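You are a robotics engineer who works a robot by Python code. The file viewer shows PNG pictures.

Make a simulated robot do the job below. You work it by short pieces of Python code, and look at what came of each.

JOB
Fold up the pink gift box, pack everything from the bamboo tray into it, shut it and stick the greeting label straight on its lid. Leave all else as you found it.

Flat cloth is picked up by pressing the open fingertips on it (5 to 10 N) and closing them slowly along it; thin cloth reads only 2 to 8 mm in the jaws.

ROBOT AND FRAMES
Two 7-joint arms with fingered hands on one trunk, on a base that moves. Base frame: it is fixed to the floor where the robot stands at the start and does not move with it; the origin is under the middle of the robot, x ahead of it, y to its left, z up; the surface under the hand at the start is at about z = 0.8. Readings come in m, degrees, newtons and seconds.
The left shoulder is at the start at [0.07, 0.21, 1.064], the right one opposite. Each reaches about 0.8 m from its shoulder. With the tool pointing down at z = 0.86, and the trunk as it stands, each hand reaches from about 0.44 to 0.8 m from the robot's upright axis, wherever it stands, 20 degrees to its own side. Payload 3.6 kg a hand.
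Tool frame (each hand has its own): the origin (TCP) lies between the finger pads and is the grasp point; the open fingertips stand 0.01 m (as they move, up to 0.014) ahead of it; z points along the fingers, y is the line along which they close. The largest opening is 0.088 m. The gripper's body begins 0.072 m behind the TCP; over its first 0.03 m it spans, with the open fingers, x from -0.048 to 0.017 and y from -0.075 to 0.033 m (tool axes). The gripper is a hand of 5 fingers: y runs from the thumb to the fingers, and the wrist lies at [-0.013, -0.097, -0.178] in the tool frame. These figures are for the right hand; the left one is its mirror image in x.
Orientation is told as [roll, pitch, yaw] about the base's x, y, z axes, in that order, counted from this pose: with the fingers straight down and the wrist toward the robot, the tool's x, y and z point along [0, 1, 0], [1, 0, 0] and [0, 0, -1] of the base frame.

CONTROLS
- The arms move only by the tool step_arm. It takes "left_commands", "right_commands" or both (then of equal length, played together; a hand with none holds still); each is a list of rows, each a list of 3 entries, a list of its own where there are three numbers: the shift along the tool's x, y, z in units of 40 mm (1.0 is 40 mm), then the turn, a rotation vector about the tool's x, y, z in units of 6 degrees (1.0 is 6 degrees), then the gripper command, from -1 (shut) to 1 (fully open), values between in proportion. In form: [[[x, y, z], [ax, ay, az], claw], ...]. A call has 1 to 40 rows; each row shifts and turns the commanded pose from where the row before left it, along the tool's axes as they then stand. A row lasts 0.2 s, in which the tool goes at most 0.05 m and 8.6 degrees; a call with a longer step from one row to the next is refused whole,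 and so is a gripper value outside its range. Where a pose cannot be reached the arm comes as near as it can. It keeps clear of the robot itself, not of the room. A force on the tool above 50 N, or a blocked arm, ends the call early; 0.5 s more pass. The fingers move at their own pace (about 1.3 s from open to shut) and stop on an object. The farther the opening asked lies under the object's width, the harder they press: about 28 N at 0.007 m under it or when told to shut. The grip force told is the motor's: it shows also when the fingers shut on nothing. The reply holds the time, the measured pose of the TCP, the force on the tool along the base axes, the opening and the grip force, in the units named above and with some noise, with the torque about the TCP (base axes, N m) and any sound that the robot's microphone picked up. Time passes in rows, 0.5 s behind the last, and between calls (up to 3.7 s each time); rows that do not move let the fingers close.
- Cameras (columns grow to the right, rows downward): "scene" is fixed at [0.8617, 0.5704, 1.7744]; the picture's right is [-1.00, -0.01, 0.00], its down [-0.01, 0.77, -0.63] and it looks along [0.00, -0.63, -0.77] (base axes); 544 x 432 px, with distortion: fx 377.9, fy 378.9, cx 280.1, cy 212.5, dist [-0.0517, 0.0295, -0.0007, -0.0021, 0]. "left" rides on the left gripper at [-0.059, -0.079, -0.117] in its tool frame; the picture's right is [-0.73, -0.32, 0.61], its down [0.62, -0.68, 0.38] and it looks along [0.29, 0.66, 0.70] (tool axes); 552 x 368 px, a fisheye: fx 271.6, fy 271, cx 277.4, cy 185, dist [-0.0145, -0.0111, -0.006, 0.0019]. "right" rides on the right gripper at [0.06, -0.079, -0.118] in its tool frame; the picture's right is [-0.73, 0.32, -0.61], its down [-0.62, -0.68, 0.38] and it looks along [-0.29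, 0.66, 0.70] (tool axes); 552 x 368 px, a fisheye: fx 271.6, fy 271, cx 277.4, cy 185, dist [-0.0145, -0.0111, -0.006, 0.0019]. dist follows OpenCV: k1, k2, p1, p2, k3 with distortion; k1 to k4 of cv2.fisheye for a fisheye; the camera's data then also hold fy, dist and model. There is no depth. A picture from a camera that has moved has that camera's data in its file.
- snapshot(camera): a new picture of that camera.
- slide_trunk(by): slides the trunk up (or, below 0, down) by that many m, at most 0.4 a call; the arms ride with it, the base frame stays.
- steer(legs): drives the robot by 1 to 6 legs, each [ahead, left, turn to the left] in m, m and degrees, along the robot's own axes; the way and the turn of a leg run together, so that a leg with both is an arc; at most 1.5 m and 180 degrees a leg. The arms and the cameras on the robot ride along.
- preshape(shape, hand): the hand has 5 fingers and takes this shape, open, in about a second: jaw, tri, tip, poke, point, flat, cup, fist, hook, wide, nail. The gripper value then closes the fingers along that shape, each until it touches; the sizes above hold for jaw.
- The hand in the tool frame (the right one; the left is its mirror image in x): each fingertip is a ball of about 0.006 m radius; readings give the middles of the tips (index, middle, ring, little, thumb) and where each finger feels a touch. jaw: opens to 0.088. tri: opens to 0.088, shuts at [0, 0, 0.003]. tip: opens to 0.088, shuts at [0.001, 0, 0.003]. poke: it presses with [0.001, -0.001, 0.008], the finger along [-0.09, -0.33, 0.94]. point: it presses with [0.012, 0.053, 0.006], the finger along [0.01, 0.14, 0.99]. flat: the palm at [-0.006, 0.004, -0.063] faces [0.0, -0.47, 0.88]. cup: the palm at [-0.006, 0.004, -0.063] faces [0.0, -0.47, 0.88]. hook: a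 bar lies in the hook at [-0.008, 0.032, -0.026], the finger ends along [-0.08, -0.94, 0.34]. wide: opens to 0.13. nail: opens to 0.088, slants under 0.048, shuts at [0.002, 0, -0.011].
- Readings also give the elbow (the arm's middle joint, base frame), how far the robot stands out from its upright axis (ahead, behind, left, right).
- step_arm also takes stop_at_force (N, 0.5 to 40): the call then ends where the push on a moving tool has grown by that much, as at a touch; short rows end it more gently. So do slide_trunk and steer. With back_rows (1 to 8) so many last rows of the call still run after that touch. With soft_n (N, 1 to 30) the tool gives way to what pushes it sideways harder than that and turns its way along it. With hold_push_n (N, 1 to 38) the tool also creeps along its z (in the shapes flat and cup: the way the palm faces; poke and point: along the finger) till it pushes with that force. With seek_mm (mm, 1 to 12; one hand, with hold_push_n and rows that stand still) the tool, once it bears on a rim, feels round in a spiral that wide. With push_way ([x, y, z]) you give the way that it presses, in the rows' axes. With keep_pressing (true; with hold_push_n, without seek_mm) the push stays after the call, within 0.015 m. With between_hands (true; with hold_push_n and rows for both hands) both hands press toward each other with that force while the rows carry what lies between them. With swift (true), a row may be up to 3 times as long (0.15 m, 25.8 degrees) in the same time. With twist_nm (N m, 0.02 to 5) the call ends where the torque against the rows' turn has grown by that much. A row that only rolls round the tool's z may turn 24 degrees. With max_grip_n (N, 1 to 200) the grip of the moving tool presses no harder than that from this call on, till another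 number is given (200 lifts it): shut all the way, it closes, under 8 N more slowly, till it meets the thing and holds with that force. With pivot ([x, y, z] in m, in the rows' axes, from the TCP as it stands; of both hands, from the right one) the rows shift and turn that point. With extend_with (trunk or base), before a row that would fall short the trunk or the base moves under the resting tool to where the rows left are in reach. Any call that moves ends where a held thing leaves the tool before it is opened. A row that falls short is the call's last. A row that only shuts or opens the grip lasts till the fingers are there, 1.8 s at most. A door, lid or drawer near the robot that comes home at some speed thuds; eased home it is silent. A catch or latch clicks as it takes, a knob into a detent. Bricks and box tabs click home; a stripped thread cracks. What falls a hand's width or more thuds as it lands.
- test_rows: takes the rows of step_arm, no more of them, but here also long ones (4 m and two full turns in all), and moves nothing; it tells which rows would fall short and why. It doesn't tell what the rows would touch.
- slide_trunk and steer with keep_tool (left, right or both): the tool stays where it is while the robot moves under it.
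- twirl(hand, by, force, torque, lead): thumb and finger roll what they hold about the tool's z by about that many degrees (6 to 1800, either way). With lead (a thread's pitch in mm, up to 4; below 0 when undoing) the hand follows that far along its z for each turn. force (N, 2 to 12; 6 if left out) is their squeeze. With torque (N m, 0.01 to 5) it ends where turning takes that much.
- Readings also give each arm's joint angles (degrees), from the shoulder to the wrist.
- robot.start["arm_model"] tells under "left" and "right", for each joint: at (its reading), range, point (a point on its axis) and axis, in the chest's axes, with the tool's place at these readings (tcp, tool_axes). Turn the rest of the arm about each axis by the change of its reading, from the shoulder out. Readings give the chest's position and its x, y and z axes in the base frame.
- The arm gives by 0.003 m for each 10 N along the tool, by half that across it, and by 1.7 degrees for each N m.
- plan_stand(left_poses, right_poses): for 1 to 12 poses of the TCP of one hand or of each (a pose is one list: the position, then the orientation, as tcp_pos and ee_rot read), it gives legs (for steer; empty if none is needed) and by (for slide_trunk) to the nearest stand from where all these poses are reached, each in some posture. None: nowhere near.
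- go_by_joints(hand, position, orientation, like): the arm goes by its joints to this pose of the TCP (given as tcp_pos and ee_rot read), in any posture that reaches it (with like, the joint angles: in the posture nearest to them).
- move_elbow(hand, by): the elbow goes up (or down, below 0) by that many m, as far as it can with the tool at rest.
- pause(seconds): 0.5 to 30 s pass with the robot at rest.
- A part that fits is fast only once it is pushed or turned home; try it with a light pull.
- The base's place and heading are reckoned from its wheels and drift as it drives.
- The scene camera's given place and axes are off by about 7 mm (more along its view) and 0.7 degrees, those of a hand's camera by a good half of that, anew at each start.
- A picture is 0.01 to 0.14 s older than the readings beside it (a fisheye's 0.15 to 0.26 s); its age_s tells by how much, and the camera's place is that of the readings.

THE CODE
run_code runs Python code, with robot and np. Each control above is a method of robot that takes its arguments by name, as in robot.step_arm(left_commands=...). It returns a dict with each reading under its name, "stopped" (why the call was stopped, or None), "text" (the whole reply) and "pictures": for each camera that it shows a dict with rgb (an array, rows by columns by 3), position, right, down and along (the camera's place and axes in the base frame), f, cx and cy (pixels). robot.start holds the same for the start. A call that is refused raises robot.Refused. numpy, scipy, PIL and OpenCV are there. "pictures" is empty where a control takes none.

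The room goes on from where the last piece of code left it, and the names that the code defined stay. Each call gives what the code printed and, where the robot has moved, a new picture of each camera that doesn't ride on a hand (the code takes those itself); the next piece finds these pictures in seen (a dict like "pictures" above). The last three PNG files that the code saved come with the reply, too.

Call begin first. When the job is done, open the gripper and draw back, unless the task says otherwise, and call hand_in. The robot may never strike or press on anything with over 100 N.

Request:
begin()

```text
The code runs in /workdir/runs/start0.
time: 0.0
left_tcp_pos: [0.51, -0.0294, 1.0996]
left_ee_rot: [0.2, 0.1, 0.1]
left_wrist_force: [0.1, -0.6, 0.8]
left_moment: [0.0, -0.02, 0.0]
left_finger_gap: 0.0878
left_grip_force: 0.0
left_shape: jaw
left_fingertips: [[-0.005, 0.0489, 0.0021], [0.0092, 0.0505, 0.0024], [0.0234, 0.0503, 0.0004], [0.0356, 0.0477, -0.016], [0.0002, -0.0498, 0.0013]]
left_joint angles: [130.0, 14.2, -99.9, 91.0, 92.7, -80.8, 76.4]
left_elbow: [0.3056, 0.2607, 1.2537]
right_tcp_pos: [0.3871, -0.4358, 1.0587]
right_ee_rot: [0.1, 0.1, 0.0]
right_wrist_force: [-0.1, -0.4, 0.6]
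right_moment: [0.01, 0.02, 0.0]
right_finger_gap: 0.0879
right_grip_force: 0.0
right_shape: jaw
right_fingertips: [[0.005, 0.049, 0.0016], [-0.0095, 0.0498, 0.0028], [-0.0231, 0.0501, 0.0001], [-0.0362, 0.0482, -0.0155], [0.0002, -0.0497, 0.0009]]
right_joint angles: [39.9, 118.7, -23.3, 116.3, 109.8, -61.1, 14.3]
right_elbow: [0.0005, -0.4858, 1.1856]
trunk travel left (down, up): [-0.6, 0.34]
robot x, y, heading: [0.0021, -0.0002, 0.2]
stands out: [0.573, 0.267, 0.319, 0.557]
chest position: [0.0014, -0.0015, 1.0645]
chest axes: [[1.0, 0.0, -0.0019], [0.0, 1.0, 0.0015], [0.0019, -0.0015, 1.0]]
at 0 s; pictures: scene
```

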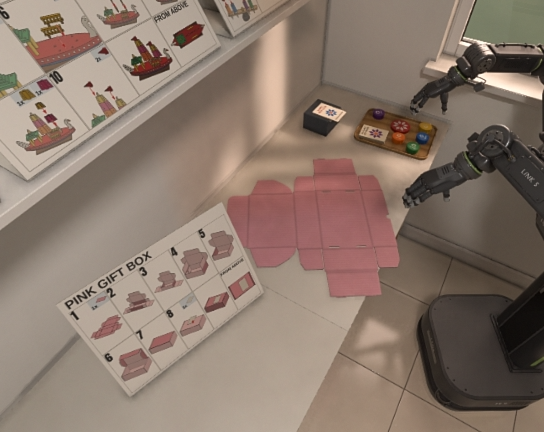

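```python
from PIL import Image
import cv2, json
print(robot.start.keys())
print(robot.start["arm_model"])
def save(p,name,scale=1,crop=None):
    im=Image.fromarray(p['rgb'])
    if crop: im=im.crop(crop)
    if scale!=1: im=im.resize((int(im.width*scale),int(im.height*scale)),Image.LANCZOS)
    im.save(name)
s=robot.snapshot(camera='scene')
print(s.keys())
ps=s['pictures']['scene']
print({k:v for k,v in ps.items() if k!='rgb'})
save(ps,'scene.png',2.5)
pl=robot.snapshot(camera='left')['pictures']['left']
pr=robot.snapshot(camera='right')['pictures']['right']
print({k:v for k,v in pl.items() if k!='rgb'})
save(pl,'l.png',2);save(pr,'r.png',2)
```

```text
dict_keys(['stopped', 'text', 'time', 'left_tcp_pos', 'left_ee_rot', 'left_wrist_force', 'left_moment', 'left_finger_gap', 'left_grip_force', 'left_shape', 'left_fingertips', 'left_joint angles', 'left_elbow', 'right_tcp_pos', 'right_ee_rot', 'right_wrist_force', 'right_moment', 'right_finger_gap', 'right_grip_force', 'right_shape', 'right_fingertips', 'right_joint angles', 'right_elbow', 'trunk travel left (down, up)', 'robot x, y, heading', 'stands out', 'chest position', 'chest axes', 'pictures', 'arm_model'])
{'left': {'at': [129.98, 14.22, -99.87, 91.04, 92.71, -80.82, 76.42], 'range': [[-66.0, 170.0], [-23.0, 147.0], [-147.0, 147.0], [2.0, 144.0], [-164.0, 164.0], [-81.0, 81.0], [-172.0, 172.0]], 'point': [[0.068, 0.144, 0.0001], [0.068, 0.2119, 0.0], [0.1362, 0.2346, 0.0574], [0.3041, 0.2598, 0.1921], [0.3521, 0.177, 0.2116], [0.408, -0.0129, 0.2145], [0.4412, -0.013, 0.1707]], 'axis': [[0.0, -1.0, 0.0015], [-0.6439, 0.0012, 0.7651], [-0.7417, -0.2466, -0.6238], [0.6022, 0.165, -0.7811], [-0.282, 0.9593, -0.0148], [-0.7746, -0.2368, -0.5865], [-0.6039, 0.001, 0.7971]], 'slides': [False, False, False, False, False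, False, False], 'tcp': [0.5053, -0.0258, 0.037], 'tool_axes': [[-0.001, 1.0, -0.0021], [1.0, 0.001, 0.0026], [0.0026, -0.0021, -1.0]]}, 'right': {'at': [39.86, 118.73, -23.34, 116.25, 109.81, -61.11, 14.35], 'range': [[-66.0, 170.0], [-23.0, 147.0], [-147.0, 147.0], [2.0, 144.0], [-164.0, 164.0], [-81.0, 81.0], [-172.0, 172.0]], 'point': [[0.068, -0.1407, 0.0005], [0.068, -0.2087, 0.0006], [0.0396, -0.2893, 0.0346], [0.0002, -0.483, 0.1234], [0.0943, -0.4881, 0.1491], [0.2859, -0.4451, 0.1742], [0.3192, -0.4452, 0.1304]], 'axis': [[0.0, -1.0, 0.0015], [-0.7663, -0.001, -0.6424], [-0.3088, -0.8763, 0.3697], [-0.2136, 0.4427, 0.8709], [0.9678, 0.2173, 0.1269], [0.1975, -0.9685, 0.1516], [0.6041, -0.0016, -0.7969]], 'slides': [False, False, False, False, False, False, False], 'tcp': [0.3833, -0.4328, -0.0033], 'tool_axes': [[0.0, 1.0, -0.002], [1.0, 0.0, 0.0028], [0.0028, -0.002, -1.0]]}}
dict_keys(['stopped', 'text', 'taken', 'pictures'])
{'position': array([0.8617, 0.5704, 1.7744]), 'right': array([-1.    , -0.0067,  0.    ]), 'down': array([-0.0052,  0.7748, -0.6322]), 'along': array([ 0.0042, -0.6322, -0.7748]), 'f': 377.9, 'cx': 280.1, 'cy': 212.5, 'fy': 378.9, 'dist': array([-0.0517,  0.0295, -0.0007, -0.0021,  0.    ]), 'model': 'radial', 'age_s': 0.12}
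{'position': array([ 0.4315, -0.089 ,  1.2169]), 'right': array([-0.323 , -0.7256, -0.6075]), 'down': array([-0.682 ,  0.6236, -0.3822]), 'along': array([ 0.6561,  0.2909, -0.6964]), 'f': 271.6, 'cx': 277.4, 'cy': 185.0, 'fy': 271.0, 'dist': array([-0.0145, -0.0111, -0.006 ,  0.0019]), 'model': 'fisheye', 'age_s': 0.254}
at 0 s; pictures: scene.png, l.png, r.png
```

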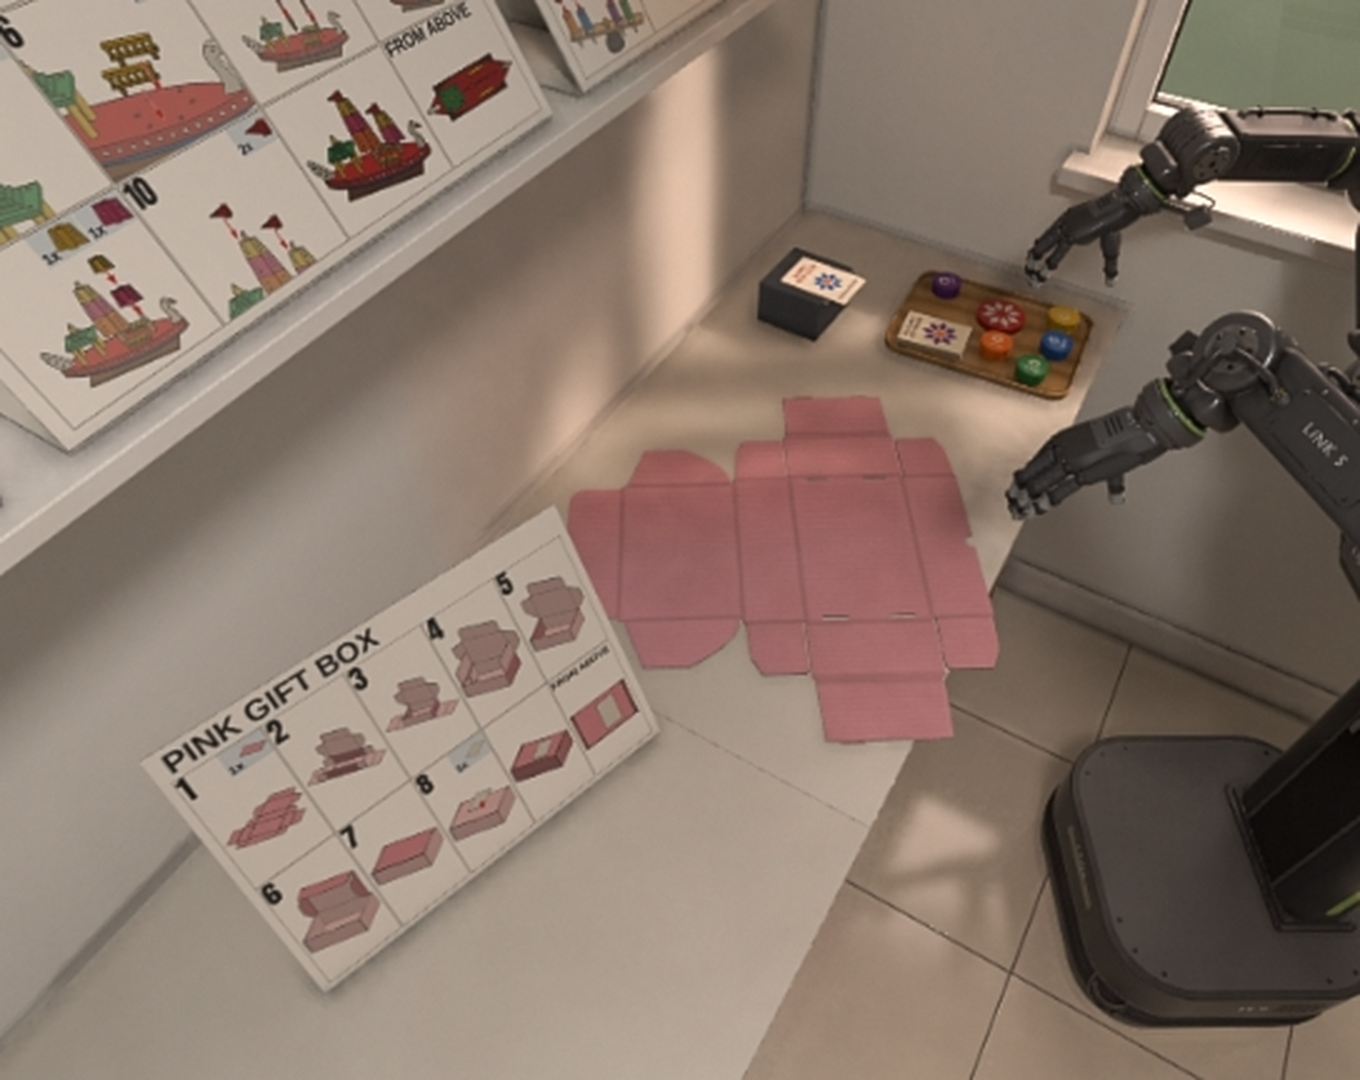

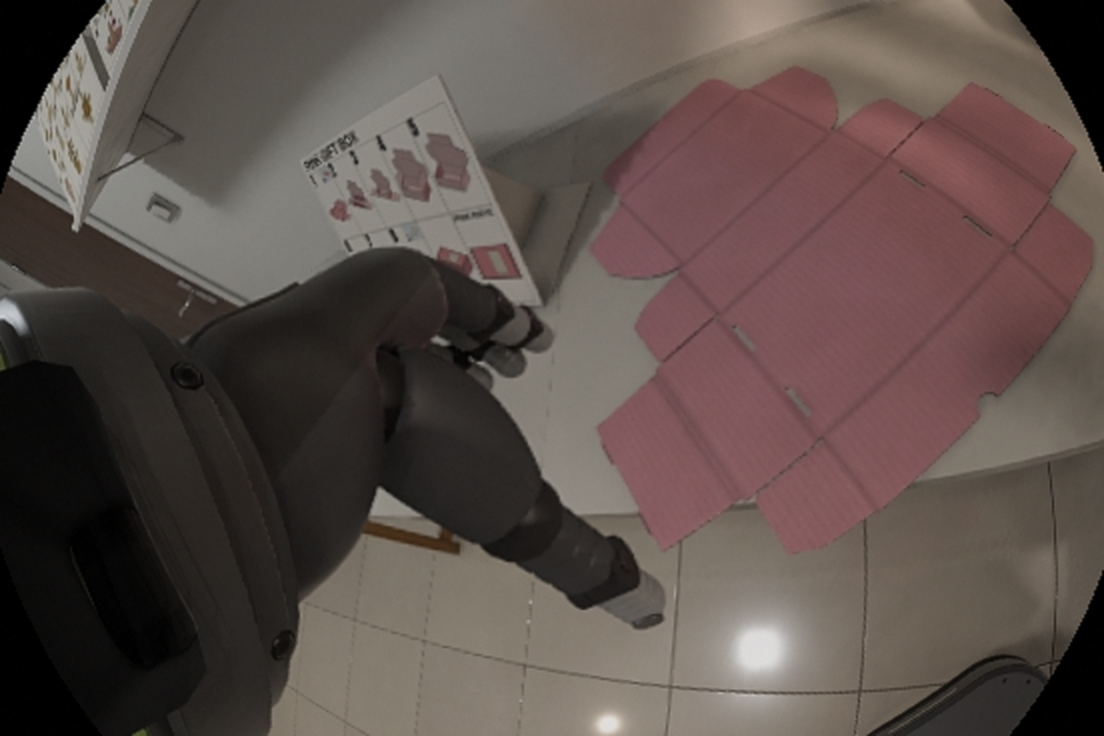

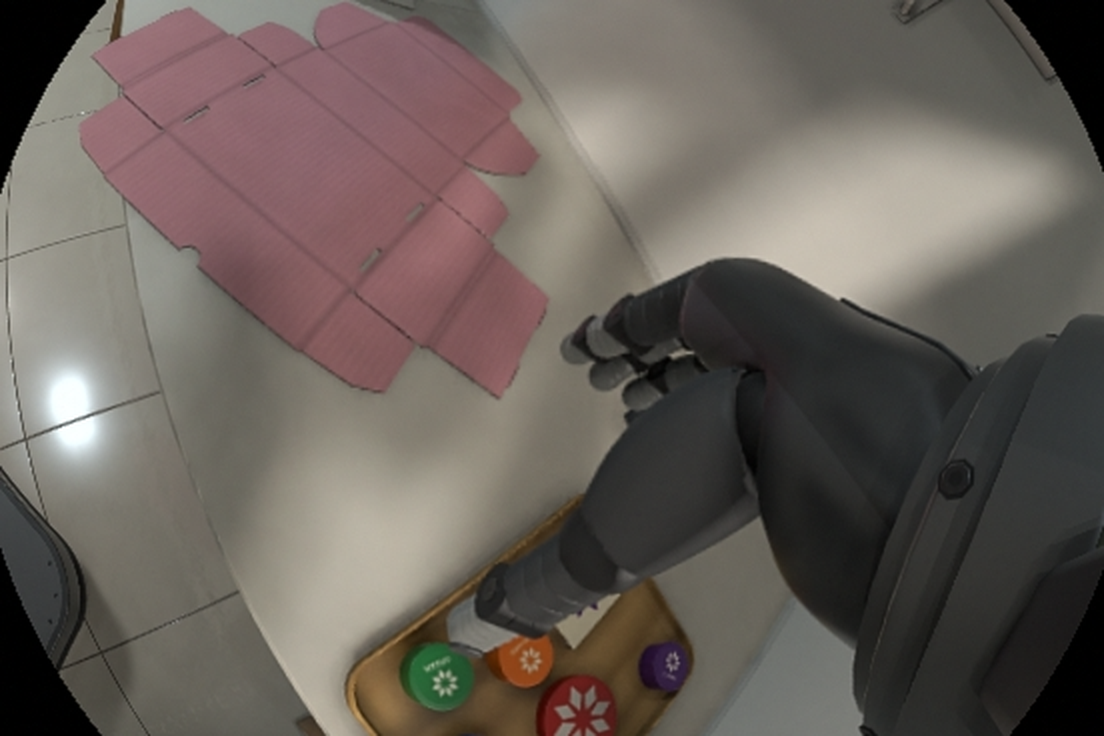

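```python
open('lib.py','w').write('''
import numpy as np, cv2
from PIL import Image, ImageDraw
from scipy.spatial.transform import Rotation as Rot
def camR(p): return np.array([p['right'],p['down'],p['along']],float)
def proj(p,P):
    P=np.asarray(P,float); sh=P.shape[:-1]
    Q=(P.reshape(-1,3)-p['position'])@camR(p).T
    d=p['dist']
    if p['model']=='fisheye':
        r=np.hypot(Q[:,0],Q[:,1]); th=np.arctan2(r,Q[:,2])
        td=th*(1+d[0]*th**2+d[1]*th**4+d[2]*th**6+d[3]*th**8)
        s=td/np.maximum(r,1e-9); x=Q[:,0]*s; y=Q[:,1]*s
        bad=th>1.35
    else:
        z=np.maximum(Q[:,2],1e-6); a=Q[:,0]/z; b=Q[:,1]/z; r2=a*a+b*b
        k=1+d[0]*r2+d[1]*r2**2+d[4]*r2**3
        x=a*k+2*d[2]*a*b+d[3]*(r2+2*a*a); y=b*k+d[2]*(r2+2*b*b)+2*d[3]*a*b
        bad=(Q[:,2]<=0)|(r2>2)
    u=x*p['f']+p['cx']; v=y*p['fy']+p['cy']
    u[bad]=-999; v[bad]=-999
    return np.stack([u,v],-1).reshape(sh+(2,))
def ray(p,uv):
    uv=np.asarray(uv,float).reshape(-1,2)
    K=np.array([[p['f'],0,p['cx']],[0,p['fy'],p['cy']],[0,0,1]])
    if p['model']=='fisheye':
        x=(uv[:,0]-p['cx'])/p['f']; y=(uv[:,1]-p['cy'])/p['fy']; td=np.hypot(x,y); th=td.copy(); d=p['dist']
        for i in range(30): th=td/(1+d[0]*th**2+d[1]*th**4+d[2]*th**6+d[3]*th**8)
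        s=np.sin(th)/np.maximum(td,1e-9); Q=np.stack([x*s,y*s,np.cos(th)],-1)
    else:
        n=cv2.undistortPoints(uv.reshape(-1,1,2),K,np.array(p['dist'],float)).reshape(-1,2)
        Q=np.c_[n,np.ones(len(n))]; Q/=np.linalg.norm(Q,axis=1)[:,None]
    return Q@camR(p)
def onz(p,uv,z):
    r=ray(p,uv); t=(z-p['position'][2])/r[:,2]
    return p['position']+r*t[:,None]
def tri(obs):
    A=np.zeros((3,3)); b=np.zeros(3)
    for p,uv in obs:
        r=ray(p,uv)[0]; M=np.eye(3)-np.outer(r,r); A+=M; b+=M@p['position']
    X=np.linalg.solve(A,b)
    return X,[float(np.linalg.norm(proj(p,X)-uv)) for p,uv in obs]
def save(p,name,scale=2,crop=None,gain=1.0):
    a=p['rgb'] if isinstance(p,dict) else p
    if gain!=1: a=np.clip(a.astype(float)*gain,0,255).astype(np.uint8)
    im=Image.fromarray(a)
    if crop: im=im.crop(crop)
    if scale!=1: im=im.resize((int(im.width*scale),int(im.height*scale)),Image.LANCZOS)
    im.save(name); return im
def planeview(p,O,ex,ey,xr,yr,res,name=None,grid=0.05,gain=1.0):
    # picture right = ex, picture up = ey
    xs=np.arange(xr[0],xr[1],res); ys=np.arange(yr[1],yr[0],-res)
    X,Y=np.meshgrid(xs,ys); P=np.asarray(O)+X[...,None]*np.asarray(ex)+Y[...,None]*np.asarray(ey)
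    uv=proj(p,P).astype(np.float32)
    a=cv2.remap(p['rgb'],uv[...,0],uv[...,1],cv2.INTER_CUBIC)
    if gain!=1: a=np.clip(a.astype(float)*gain,0,255).astype(np.uint8)
    im=Image.fromarray(a)
    if grid:
        d=ImageDraw.Draw(im,'RGBA')
        for x in np.arange(np.ceil(xr[0]/grid),np.floor(xr[1]/grid)+1)*grid:
            u=(x-xr[0])/res; d.line([u,0,u,im.height],fill=(0,255,255,60)); d.text((u+2,2),'%.3g'%round(x,4),fill=(255,255,0,255))
        for y in np.arange(np.ceil(yr[0]/grid),np.floor(yr[1]/grid)+1)*grid:
            v=(yr[1]-y)/res; d.line([0,v,im.width,v],fill=(0,255,255,60)); d.text((2,v+2),'%.3g'%round(y,4),fill=(255,255,0,255))
    if name: im.save(name)
    return im
def pinhole(p,target,fov=40,size=900,name=None,up=(0,0,1),gain=1.0):
    a=np.asarray(target,float)-p['position']; D=np.linalg.norm(a); a/=D
    r=np.cross(a,up); r/=np.linalg.norm(r); u=np.cross(r,a); h=D*np.tan(np.radians(fov/2))
    return planeview(p,target,r,u,(-h,h),(-h*.75,h*.75),2*h/size,name,grid=0,gain=gain)
R0=np.array([[0,1,0],[1,0,0],[0,0,-1]],float).T
def rpy2R(e): return Rot.from_euler('xyz',e,degrees=True).as_matrix()@R0
def R2rpy(R): return Rot.from_matrix(R@R0.T).as_euler('xyz',degrees=True)
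''')
exec(open('lib.py').read())
# picture right = -y (robot's right), up = +x
planeview(ps,[0,0,0.8],[0,-1,0],[1,0,0],(-0.55,0.85),(0.2,1.3),0.0012,'top_s.png',grid=0.1)
planeview(pl,[0,0,0.8],[0,-1,0],[1,0,0],(-0.2,0.5),(0.35,1.05),0.0007,'top_l.png',gain=1.3)
planeview(pr,[0,0,0.8],[0,-1,0],[1,0,0],(-0.2,0.8),(0.25,1.05),0.0009,'top_r.png',gain=1.2)
```

```text
at 0 s; pictures: top_s.png, top_l.png, top_r.png
```

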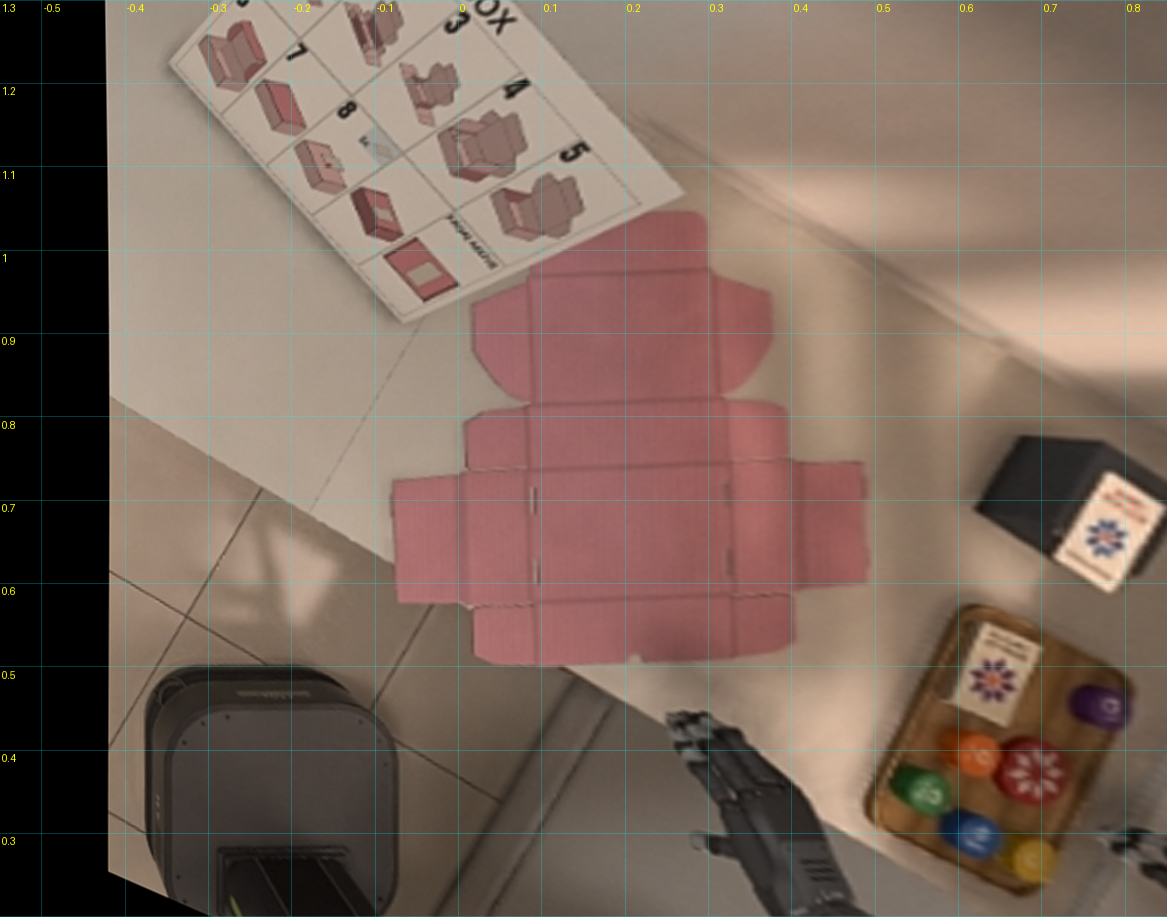

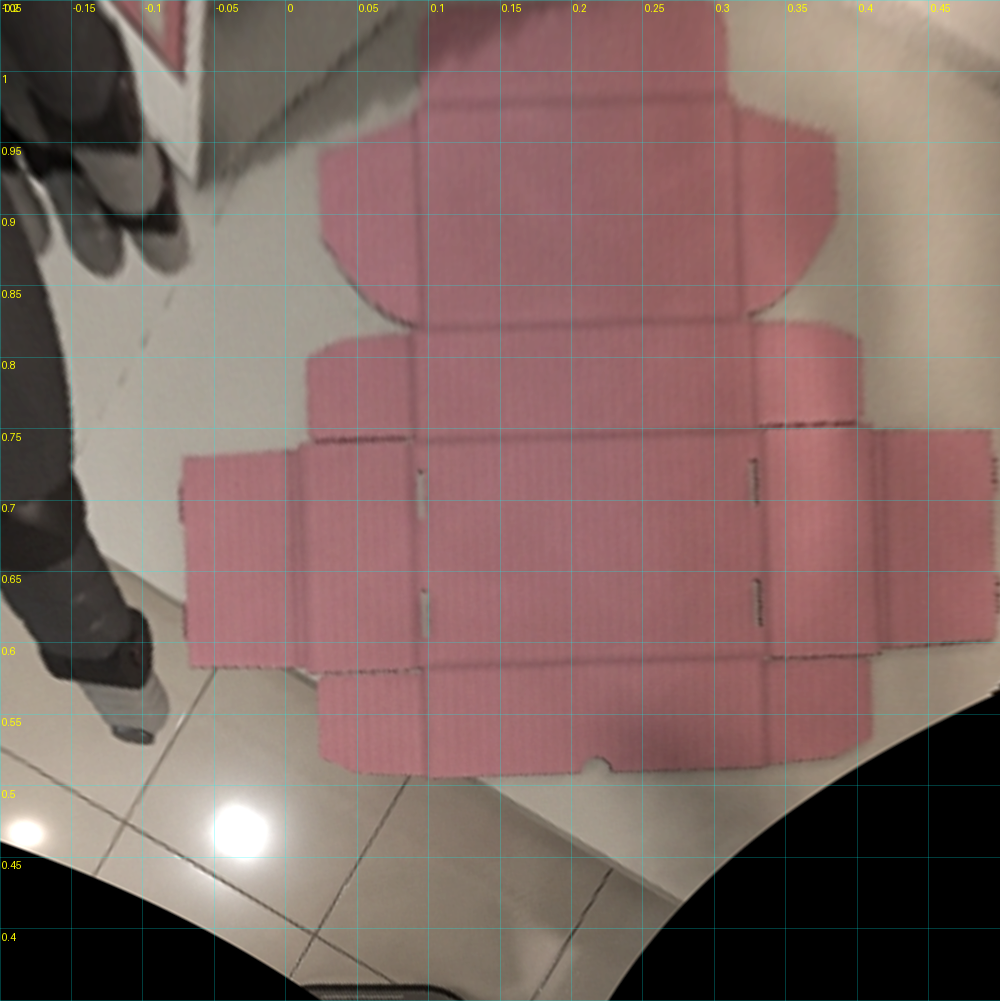

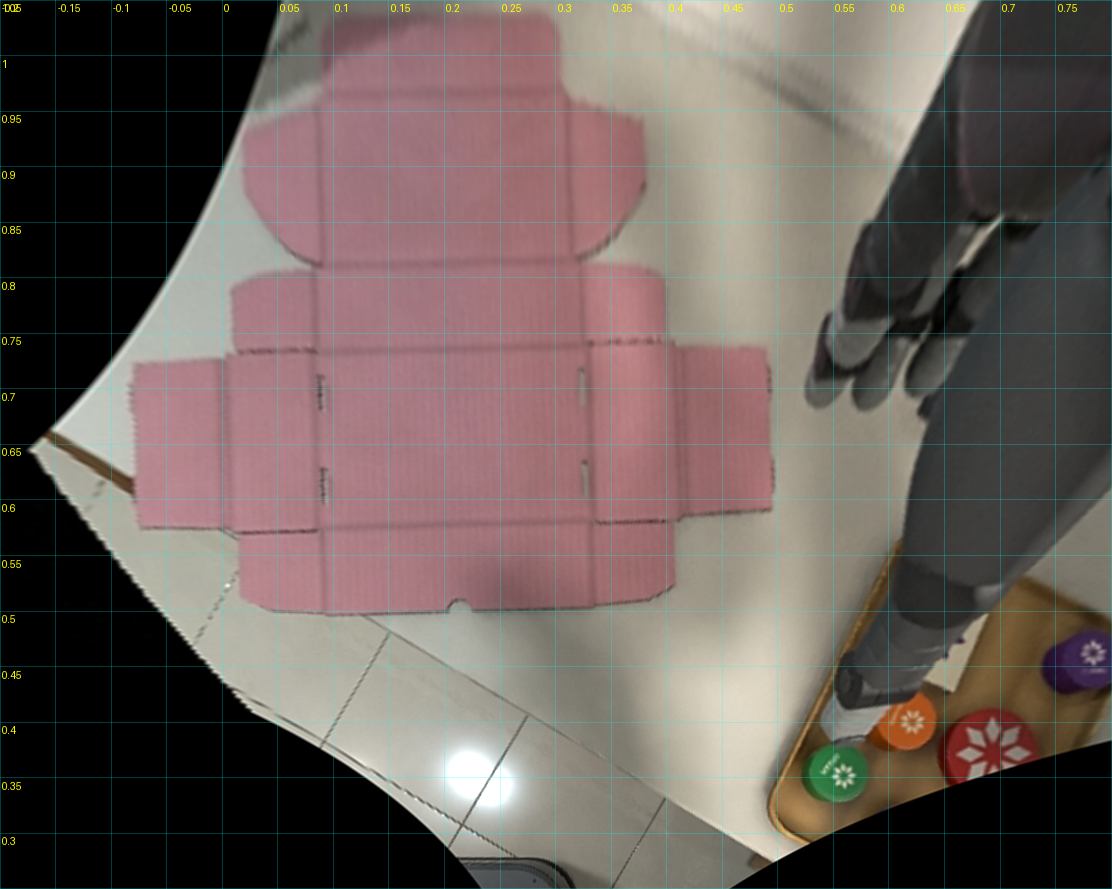

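```python
S=2.5
def sp(u,v): return np.array([(u+.5)/S-.5,(v+.5)/S-.5])
def lp(u,v): return np.array([(u+.5)/2-.5,(v+.5)/2-.5])
print('corner',onz(ps,sp(806,210),0.8),'wall pts',onz(ps,[sp(560,455),sp(100,940),sp(1128,305),sp(865,826),sp(745,1075)],0.8))
print('card TR',tri([(ps,sp(555,507)),(pl,lp(439,76))]))
print('card BR',tri([(ps,sp(661,736)),(pl,lp(543,303))]))
print('card TL',tri([(ps,sp(141,762)),(pl,lp(301,160))]))
print('notch',tri([(ps,sp(966,543)),(pl,lp(984,396)),(pr,lp(194,248))]))
print('BL',tri([(ps,sp(808,618)),(pl,lp(718,316)),(pr,lp(272,65))]))
print('FL',tri([(ps,sp(936,617)),(pl,lp(820,438)),(pr,lp(163,129))]))
print('FR',tri([(ps,sp(903,476)),(pl,lp(1012,247)),(pr,lp(354,291))]))
print('BR',tri([(ps,sp(790,476)),(pl,lp(887,157)),(pr,lp(438,198))]))
acc=np.mean([robot.snapshot(camera='scene')['pictures']['scene']['rgb'].astype(float) for i in range(6)],0)
pa=dict(ps); pa['rgb']=acc.astype(np.uint8)
save(pa,'card.png',6,(50,195,275,405))
save(pa,'tray.png',8,(295,85,450,170))
```

```text
corner [[ 0.67657816 -0.99582343  0.8       ]] wall pts [[ 1.06902603 -0.36470366  0.8       ]
 [ 1.46229096  0.30421314  0.8       ]
 [ 0.15100084 -0.72068615  0.8       ]
 [ 0.68879624  0.17859401  0.8       ]
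 [ 0.82175948  0.41582069  0.8       ]]
card TR (array([ 1.01225287, -0.04665186,  1.05949165]), [0.8098972848223641, 0.8952437927853863])
card BR (array([0.91494019, 0.0662548 , 0.80013597]), [2.8499345793892363, 3.3407590607959152])
card TL (array([1.32694546, 0.23172646, 1.06036418]), [1.608594135789985, 0.9605296294359861])
notch (array([ 0.51439462, -0.21326655,  0.79868106]), [0.962107545926839, 4.686242494832026, 2.6602529736473373])
BL (array([ 0.73292579, -0.0853849 ,  0.80491467]), [0.3417106367180922, 2.5505402065357217, 2.202881544516247])
FL (array([ 0.57555152, -0.0901438 ,  0.80368276]), [0.8302766008656242, 4.2293885860182, 2.1467799239603176])
FR (array([ 0.58535625, -0.3348699 ,  0.7975139 ]), [1.27657680298648, 3.4390777589238852, 1.0425393978493243])
BR (array([ 0.74476485, -0.32901308,  0.80017869]), [0.7899534753695611, 2.7308322373247784, 1.43273302916128])
at 0 s; pictures: card.png, tray.png
```

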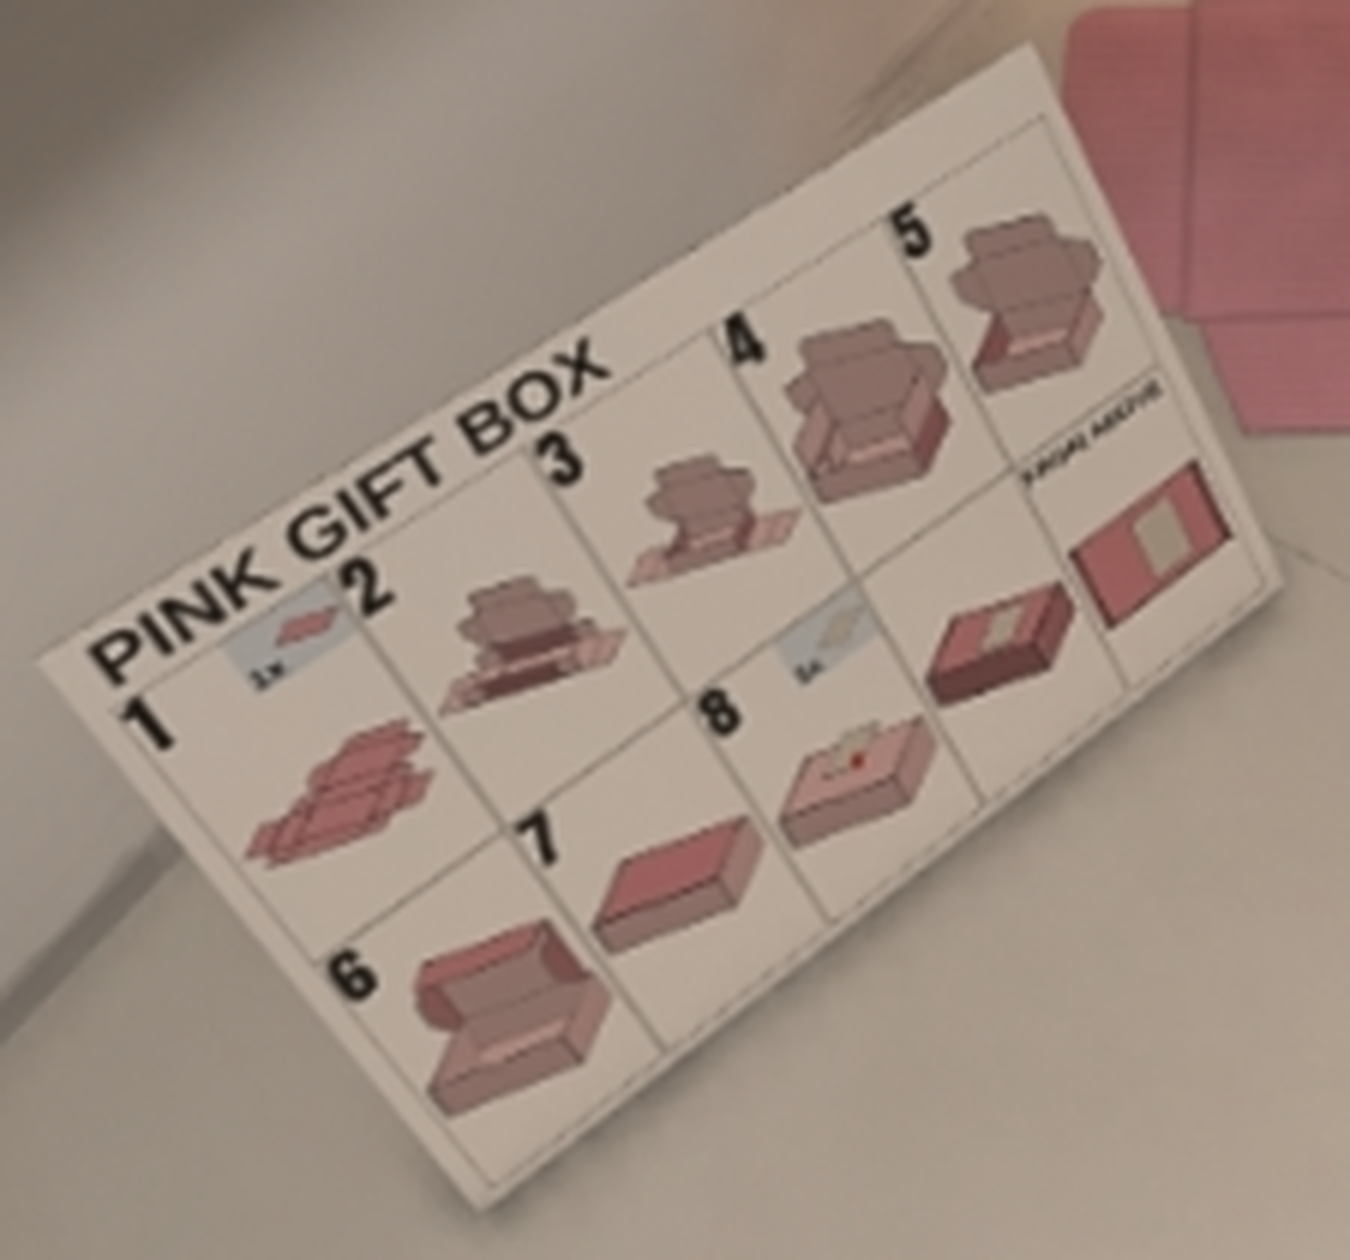

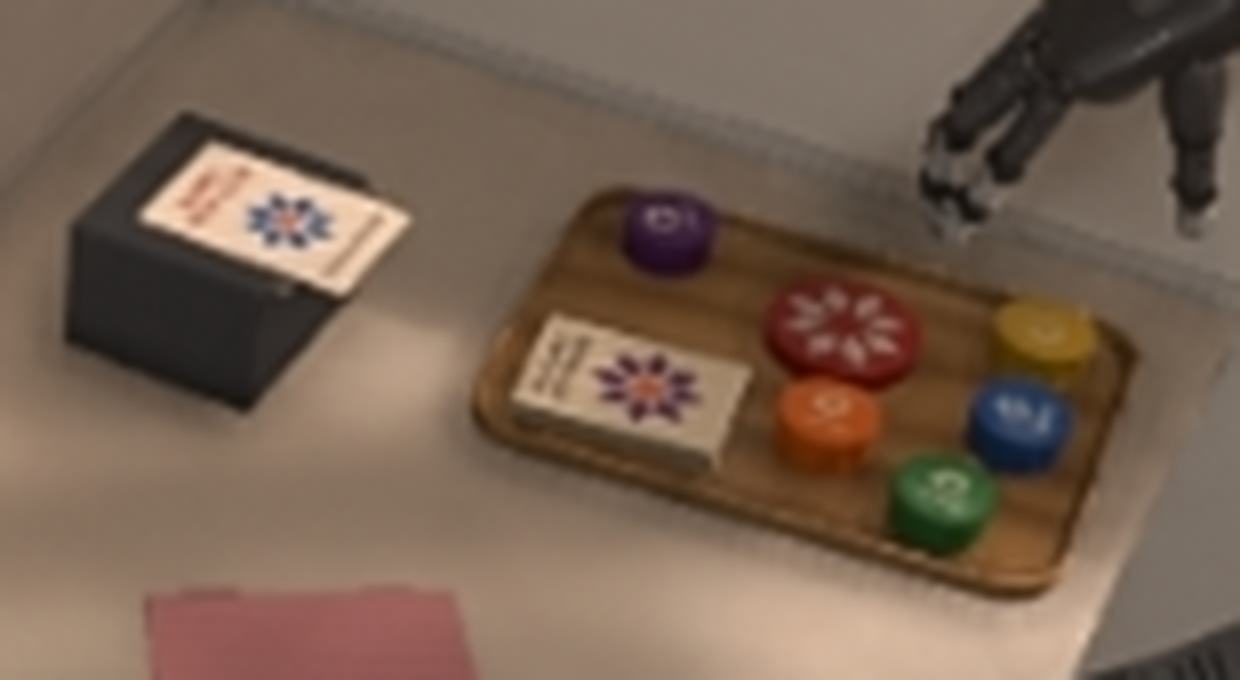

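```python
open('mot.py','w').write('''
from scipy.spatial.transform import Slerp
np.set_printoptions(precision=4,suppress=True,linewidth=160)
try: ST
except NameError:
    ST=dict(robot.start); GR={'left':1.0,'right':1.0}; LOG=[]
def upd(r):
    for k,v in r.items():
        if k not in('pictures',): ST[k]=v
    LOG.append(r.get('text','')); return r
def pose(h): return np.array(ST[h+'_tcp_pos'],float), rpy2R(ST[h+'_ee_rot'])
def interp(p0,Ra,p1,Rb,n):
    rv=Rot.from_matrix(Ra.T@Rb).as_rotvec()
    return [(p0+(p1-p0)*(i/n), Ra@Rot.from_rotvec(rv*i/n).as_matrix()) for i in range(1,n+1)]
def nsteps(p0,Ra,p1,Rb,step,rstep):
    a=np.degrees(np.linalg.norm(Rot.from_matrix(Ra.T@Rb).as_rotvec()))
    return max(1,int(np.ceil(max(np.linalg.norm(p1-p0)/step,a/rstep)-1e-9)))
def torows(p,R,traj,g):
    rows=[]
    gs=g if hasattr(g,'__len__') else [g]*len(traj)
    for (q,Q),gg in zip(traj,gs):
        rows.append([(R.T@(q-p)/0.04).tolist(),(np.degrees(Rot.from_matrix(R.T@Q).as_rotvec())/6).tolist(),float(gg)]); p,R=q,Q
    return rows
def brief(r=None,hs=('left','right')):
    r=r or ST
    for h in hs:
        print(' ',h[0].upper(),np.array(r[h+'_tcp_pos']),np.array(r[h+'_ee_rot']),'F',r[h+'_wrist_force'],'gap',r[h+'_finger_gap'],'gf',r[h+'_grip_force'],'elb',np.round(r[h+'_elbow'],2))
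    known=('time','left_','right_','trunk','robot x','stands','chest','at ')
    ex=[l for l in r.get('text','').split('\\\\n') if l and (not l.startswith(known) or 'touch' in l)]
    if r.get('stopped'): print('  STOPPED:',r['stopped'])
    for l in ex: print('  *',l)
def build(wps,step=0.03,rstep=6,start=None):
    # wps: dict hand -> list of (pos,R); same number of waypoints per hand
    hs=list(wps); cur={h:(start[h] if start and h in start else pose(h)) for h in hs}; st=dict(cur); tr={h:[] for h in hs}
    for i in range(len(wps[hs[0]])):
        tg={}
        for h in hs:
            p,R=wps[h][i]
            tg[h]=(cur[h][0] if p is None else np.array(p,float), cur[h][1] if R is None else np.array(R))
        n=max(nsteps(*cur[h],*tg[h],step,rstep) for h in hs)
        for h in hs: tr[h]+=interp(*cur[h],*tg[h],n); cur[h]=tg[h]
    return st,tr
def run(wps,step=0.03,rstep=6,grip=None,still=0,quiet=False,start=None,**kw):
    st,tr=build(wps,step,rstep,start)
    if grip is not None:
        for h in wps: GR[h]=grip[h] if isinstance(grip,dict) else grip
    rows={h:torows(*st[h],tr[h],GR[h])+[[[0,0,0],[0,0,0],float(GR[h])]]*still for h in wps}
    n=len(next(iter(rows.values())))
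    for i in range(0,n,40):
        r=upd(robot.step_arm(**{h+'_commands':rows[h][i:i+40] for h in rows},**kw))
        if r['stopped'] or (i+40<n and not quiet): 
            brief(r,list(wps))
        if r['stopped']: return r
    if not quiet: brief(r,list(wps))
    return r
def go(h,p=None,R=None,**kw): return run({h:[(p,R)]},**kw)
def rel(h,d,**kw): return go(h,pose(h)[0]+np.array(d,float),None,**kw)
def test(wps,step=0.04,rstep=8,start=None):
    st,tr=build(wps,step,rstep,start)
    n=len(next(iter(tr.values())))
    if n>40:
        idx=np.unique(np.round(np.linspace(0,n-1,40)).astype(int)); tr={h:[tr[h][i] for i in idx] for h in tr}
    r=robot.test_rows(**{h+'_commands':torows(*st[h],tr[h],GR[h]) for h in wps}); print(r['text']); return r
def grip(h,g,n=1,quiet=False,**kw):
    GR[h]=g; r=upd(robot.step_arm(**{h+'_commands':[[[0,0,0],[0,0,0],float(g)]]*n},**kw))
    if not quiet: brief(r,[h])
    return r
def gval(w): return float(np.clip(w/0.088*2-1,-1,1))
def shape(h,s):
    r=upd(robot.preshape(shape=s,hand=h)); GR[h]=1.0; return r
def snap(c,n=1):
    ps=[robot.snapshot(camera=c)['pictures'][c] for i in range(n)]
    p=dict(ps[-1])
    if n>1: p['rgb']=np.mean([q['rgb'].astype(float) for q in ps],0).round().astype(np.uint8)
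    return p
def unit(v): v=np.array(v,float); return v/np.linalg.norm(v)
def Rax(ax,deg): return Rot.from_rotvec(unit(ax)*np.radians(deg)).as_matrix()
def Rzy(z,y):
    z=unit(z); y=np.array(y,float); y=unit(y-z*(y@z)); return np.stack([np.cross(y,z),y,z],1)
CAMP={'left':np.array([-0.059,-0.079,-0.117]),'right':np.array([0.06,-0.079,-0.118])}
CAMA={'left':unit([0.29,0.66,0.70]),'right':unit([-0.29,0.66,0.70])}
''')
exec(open('mot.py').read())
brief()
p=np.array([0.72,0.22,1.03]); R=rpy2R([0,-25,-20])
print('cam',p+R@CAMP['left'],R@CAMA['left'])
r=test({'left':[(p,R)]}); print(r.keys())
# shelf front edge guess from left camera + scene
save(pl,'l.png',3,(0,0,200,170),1.4)
```

```text
  L [ 0.51   -0.0294  1.0996] [0.2 0.1 0.1] F [0.1, -0.6, 0.8] gap 0.0878 gf 0.0 elb [0.31 0.26 1.25]
  R [ 0.3871 -0.4358  1.0587] [0.1 0.1 0. ] F [-0.1, -0.4, 0.6] gap 0.0879 gf 0.0 elb [ 0.   -0.49  1.19]
cam [0.5861 0.206  1.1027] [ 0.9347 -0.0331 -0.3538]
every row is in reach
left fingertips at the last pose, as now bent (base frame): [[0.76, 0.201, 1.048], [0.766, 0.214, 1.048], [0.769, 0.227, 1.051], [0.766, 0.242, 1.064], [0.677, 0.236, 1.007]]
dict_keys(['stopped', 'text', 'every row is in reach', 'left fingertips at the last pose, as now bent (base frame)', 'pictures'])
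at 0 s; pictures: scene, l.png
```

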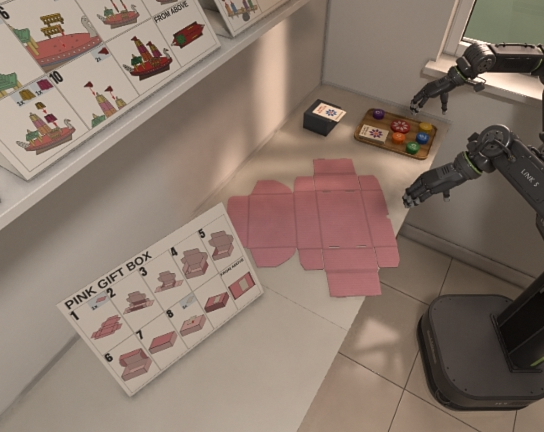

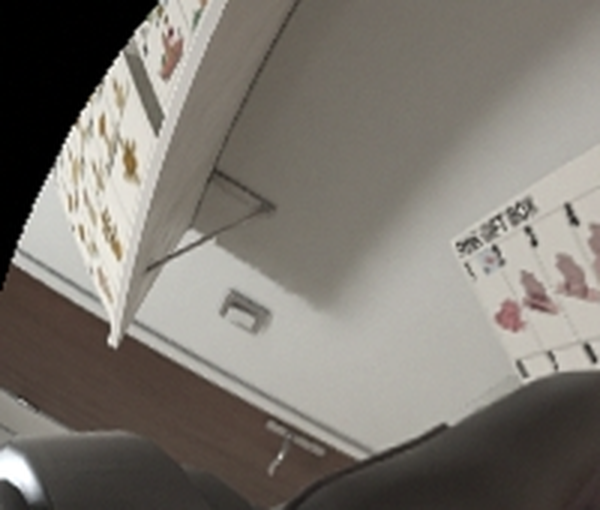

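```python
# shelf front edge: line along table direction
tdir=unit([0.5,0.866,0]); tn=np.array([0.866,-0.5,0])
ra=ray(ps,sp(400,285))[0]; rb=ray(pl,[190/3,100/3])[0]
A=np.array([[ra@tn,-rb@tn],[ra[2],-rb[2]]]); b=np.array([(pl['position']-ps['position'])@tn,(pl['position']-ps['position'])[2]])
t=np.linalg.solve(A,b); X=ps['position']+ra*t[0]; print('shelf edge n,z',X@tn,X[2],' wall n',np.array([1.069,-0.365,0])@tn,' table edge n',np.array([0.6888,0.1786,0])@tn,'side wall t',np.array([0.6766,-0.9958,0])@tdir)
p=np.array([0.82,0.33,1.0]); R=rpy2R([0,-18,-35])
print('cam',p+R@CAMP['left'],R@CAMA['left'])
r=test({'left':[(np.array([0.6,0.2,1.1]),rpy2R([0,-10,-10])),(p,R)]})
```

```text
shelf edge n,z 0.8995776199297811 1.392216199703461  wall n 1.108254  table edge n 0.5072007999999999 side wall t -0.5240743297620836
cam [0.695  0.3455 1.0869] [ 0.8536 -0.2454 -0.4596]
left hand would fall short: row 13, 14 (row 13: the arm is stretched; short by 0.037 m and 4.0 degrees; no clear posture reaches the last pose from here; it does with the base 0.2 m ahead and 0.0 to the left; with extend_with the robot looks for a place from which the rows are in reach)
left fingertips at the last pose, as now bent (base frame): [[0.855, 0.3, 1.013], [0.864, 0.31, 1.012], [0.871, 0.322, 1.015], [0.873, 0.337, 1.029], [0.78, 0.358, 0.983]]
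at 0 s; pictures: scene
```

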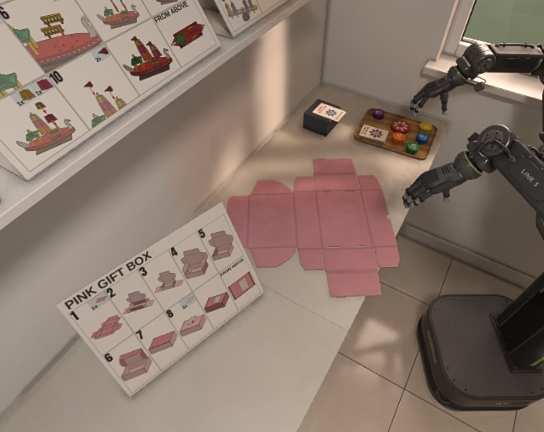

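```python
p=np.array([0.77,0.25,1.0]); R=rpy2R([0,-12,-15])
run({'left':[(np.array([0.6,0.15,1.1]),rpy2R([0,-10,-10])),(p,R)]},still=2)
pl2=snap('left',4)
save(pl2,'l.png',2,gain=1.2)
A=np.array([1.327,0.2317,1.06]); B=np.array([1.012,-0.0467,1.06]); C=np.array([0.915,0.066,0.80])
ex=unit(B-A); ey=unit((B-C)-ex*((B-C)@ex))
planeview(pl2,A,ex,ey,(-0.02,0.45),(-0.32,0.02),0.00035,'card.png',grid=0,gain=1.4)
```

```text
L [0.7683 0.2487 0.9983] [ -0.3 -12.2 -15.1] F [0.4, -0.2, 0.4] gap 0.0878 gf 0.0 elb [0.35 0.32 1.12]
at 5 s; pictures: scene, l.png, card.png
```

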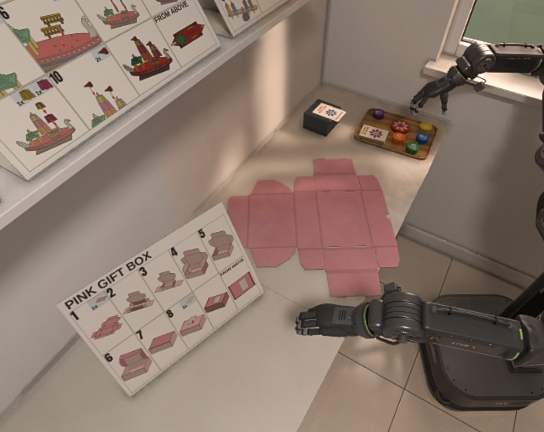

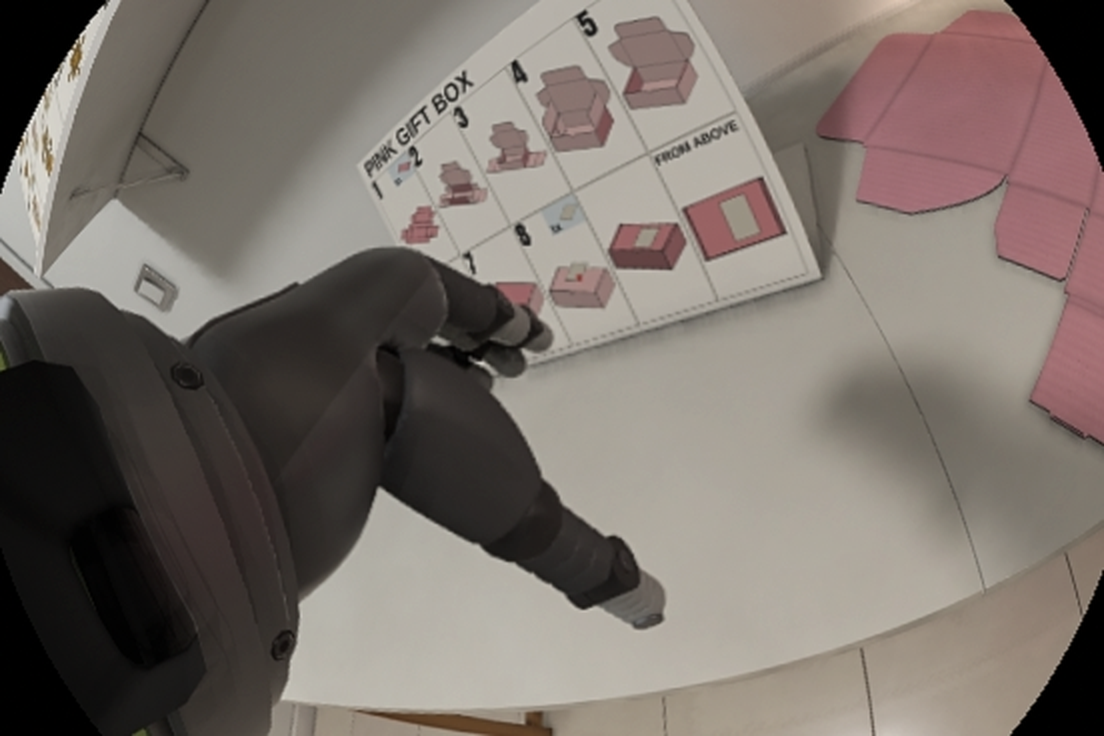

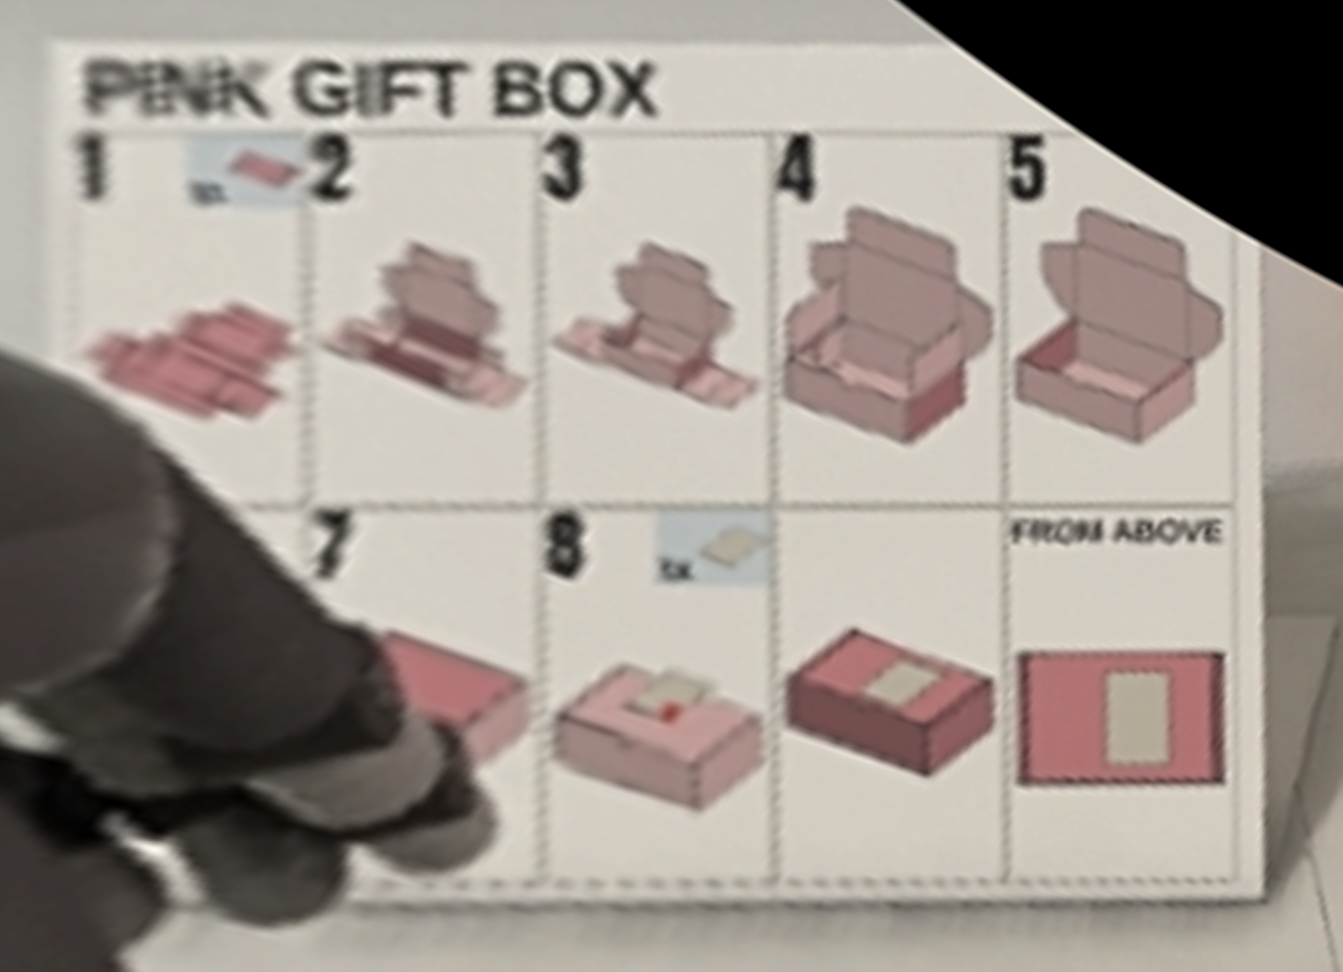

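```python
p=np.array([0.66,0.20,0.87]); R=rpy2R([0,-10,-70])
print('cam',p+R@CAMP['left'],R@CAMA['left'])
test({'left':[(np.array([0.64,0.22,0.98]),R),(p,R)]})
p=np.array([0.68,0.18,0.87]); R=rpy2R([0,-20,-50])
print('cam',p+R@CAMP['left'],R@CAMA['left'])
test({'left':[(np.array([0.64,0.22,0.98]),R),(p,R)]})
```

```text
cam [0.571  0.272  0.9715] [ 0.5338 -0.6228 -0.572 ]
every row is in reach
left fingertips at the last pose, as now bent (base frame): [[0.672, 0.155, 0.877], [0.686, 0.159, 0.877], [0.699, 0.164, 0.88], [0.71, 0.173, 0.895], [0.644, 0.249, 0.861]]
cam [0.5614 0.2296 0.9529] [ 0.771  -0.4698 -0.43  ]
every row is in reach
left fingertips at the last pose, as now bent (base frame): [[0.707, 0.143, 0.886], [0.718, 0.151, 0.885], [0.728, 0.161, 0.888], [0.734, 0.175, 0.902], [0.65, 0.218, 0.853]]
at 5 s; pictures: scene
```

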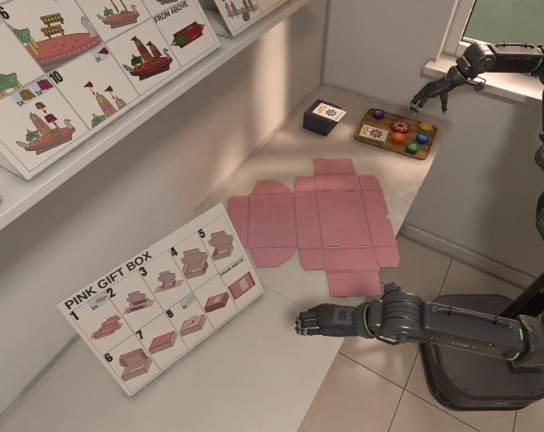

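```python
p=np.array([0.68,0.15,0.85]); R=rpy2R([0,-20,-55])
run({'left':[(np.array([0.64,0.2,0.98]),R),(p,R)]},still=2)
pl3=snap('left',4)
save(pl3,'l.png',2,gain=1.2)
pinhole(pl3,[0.75,-0.08,0.8],70,1300,'v.png',gain=1.3)
```

```text
L [0.6782 0.1542 0.8509] [ -0.1 -19.9 -54.9] F [0.1, 0.1, 0.2] gap 0.0878 gf 0.2 elb [0.32 0.38 1.02]
at 8 s; pictures: scene, l.png, v.png
```

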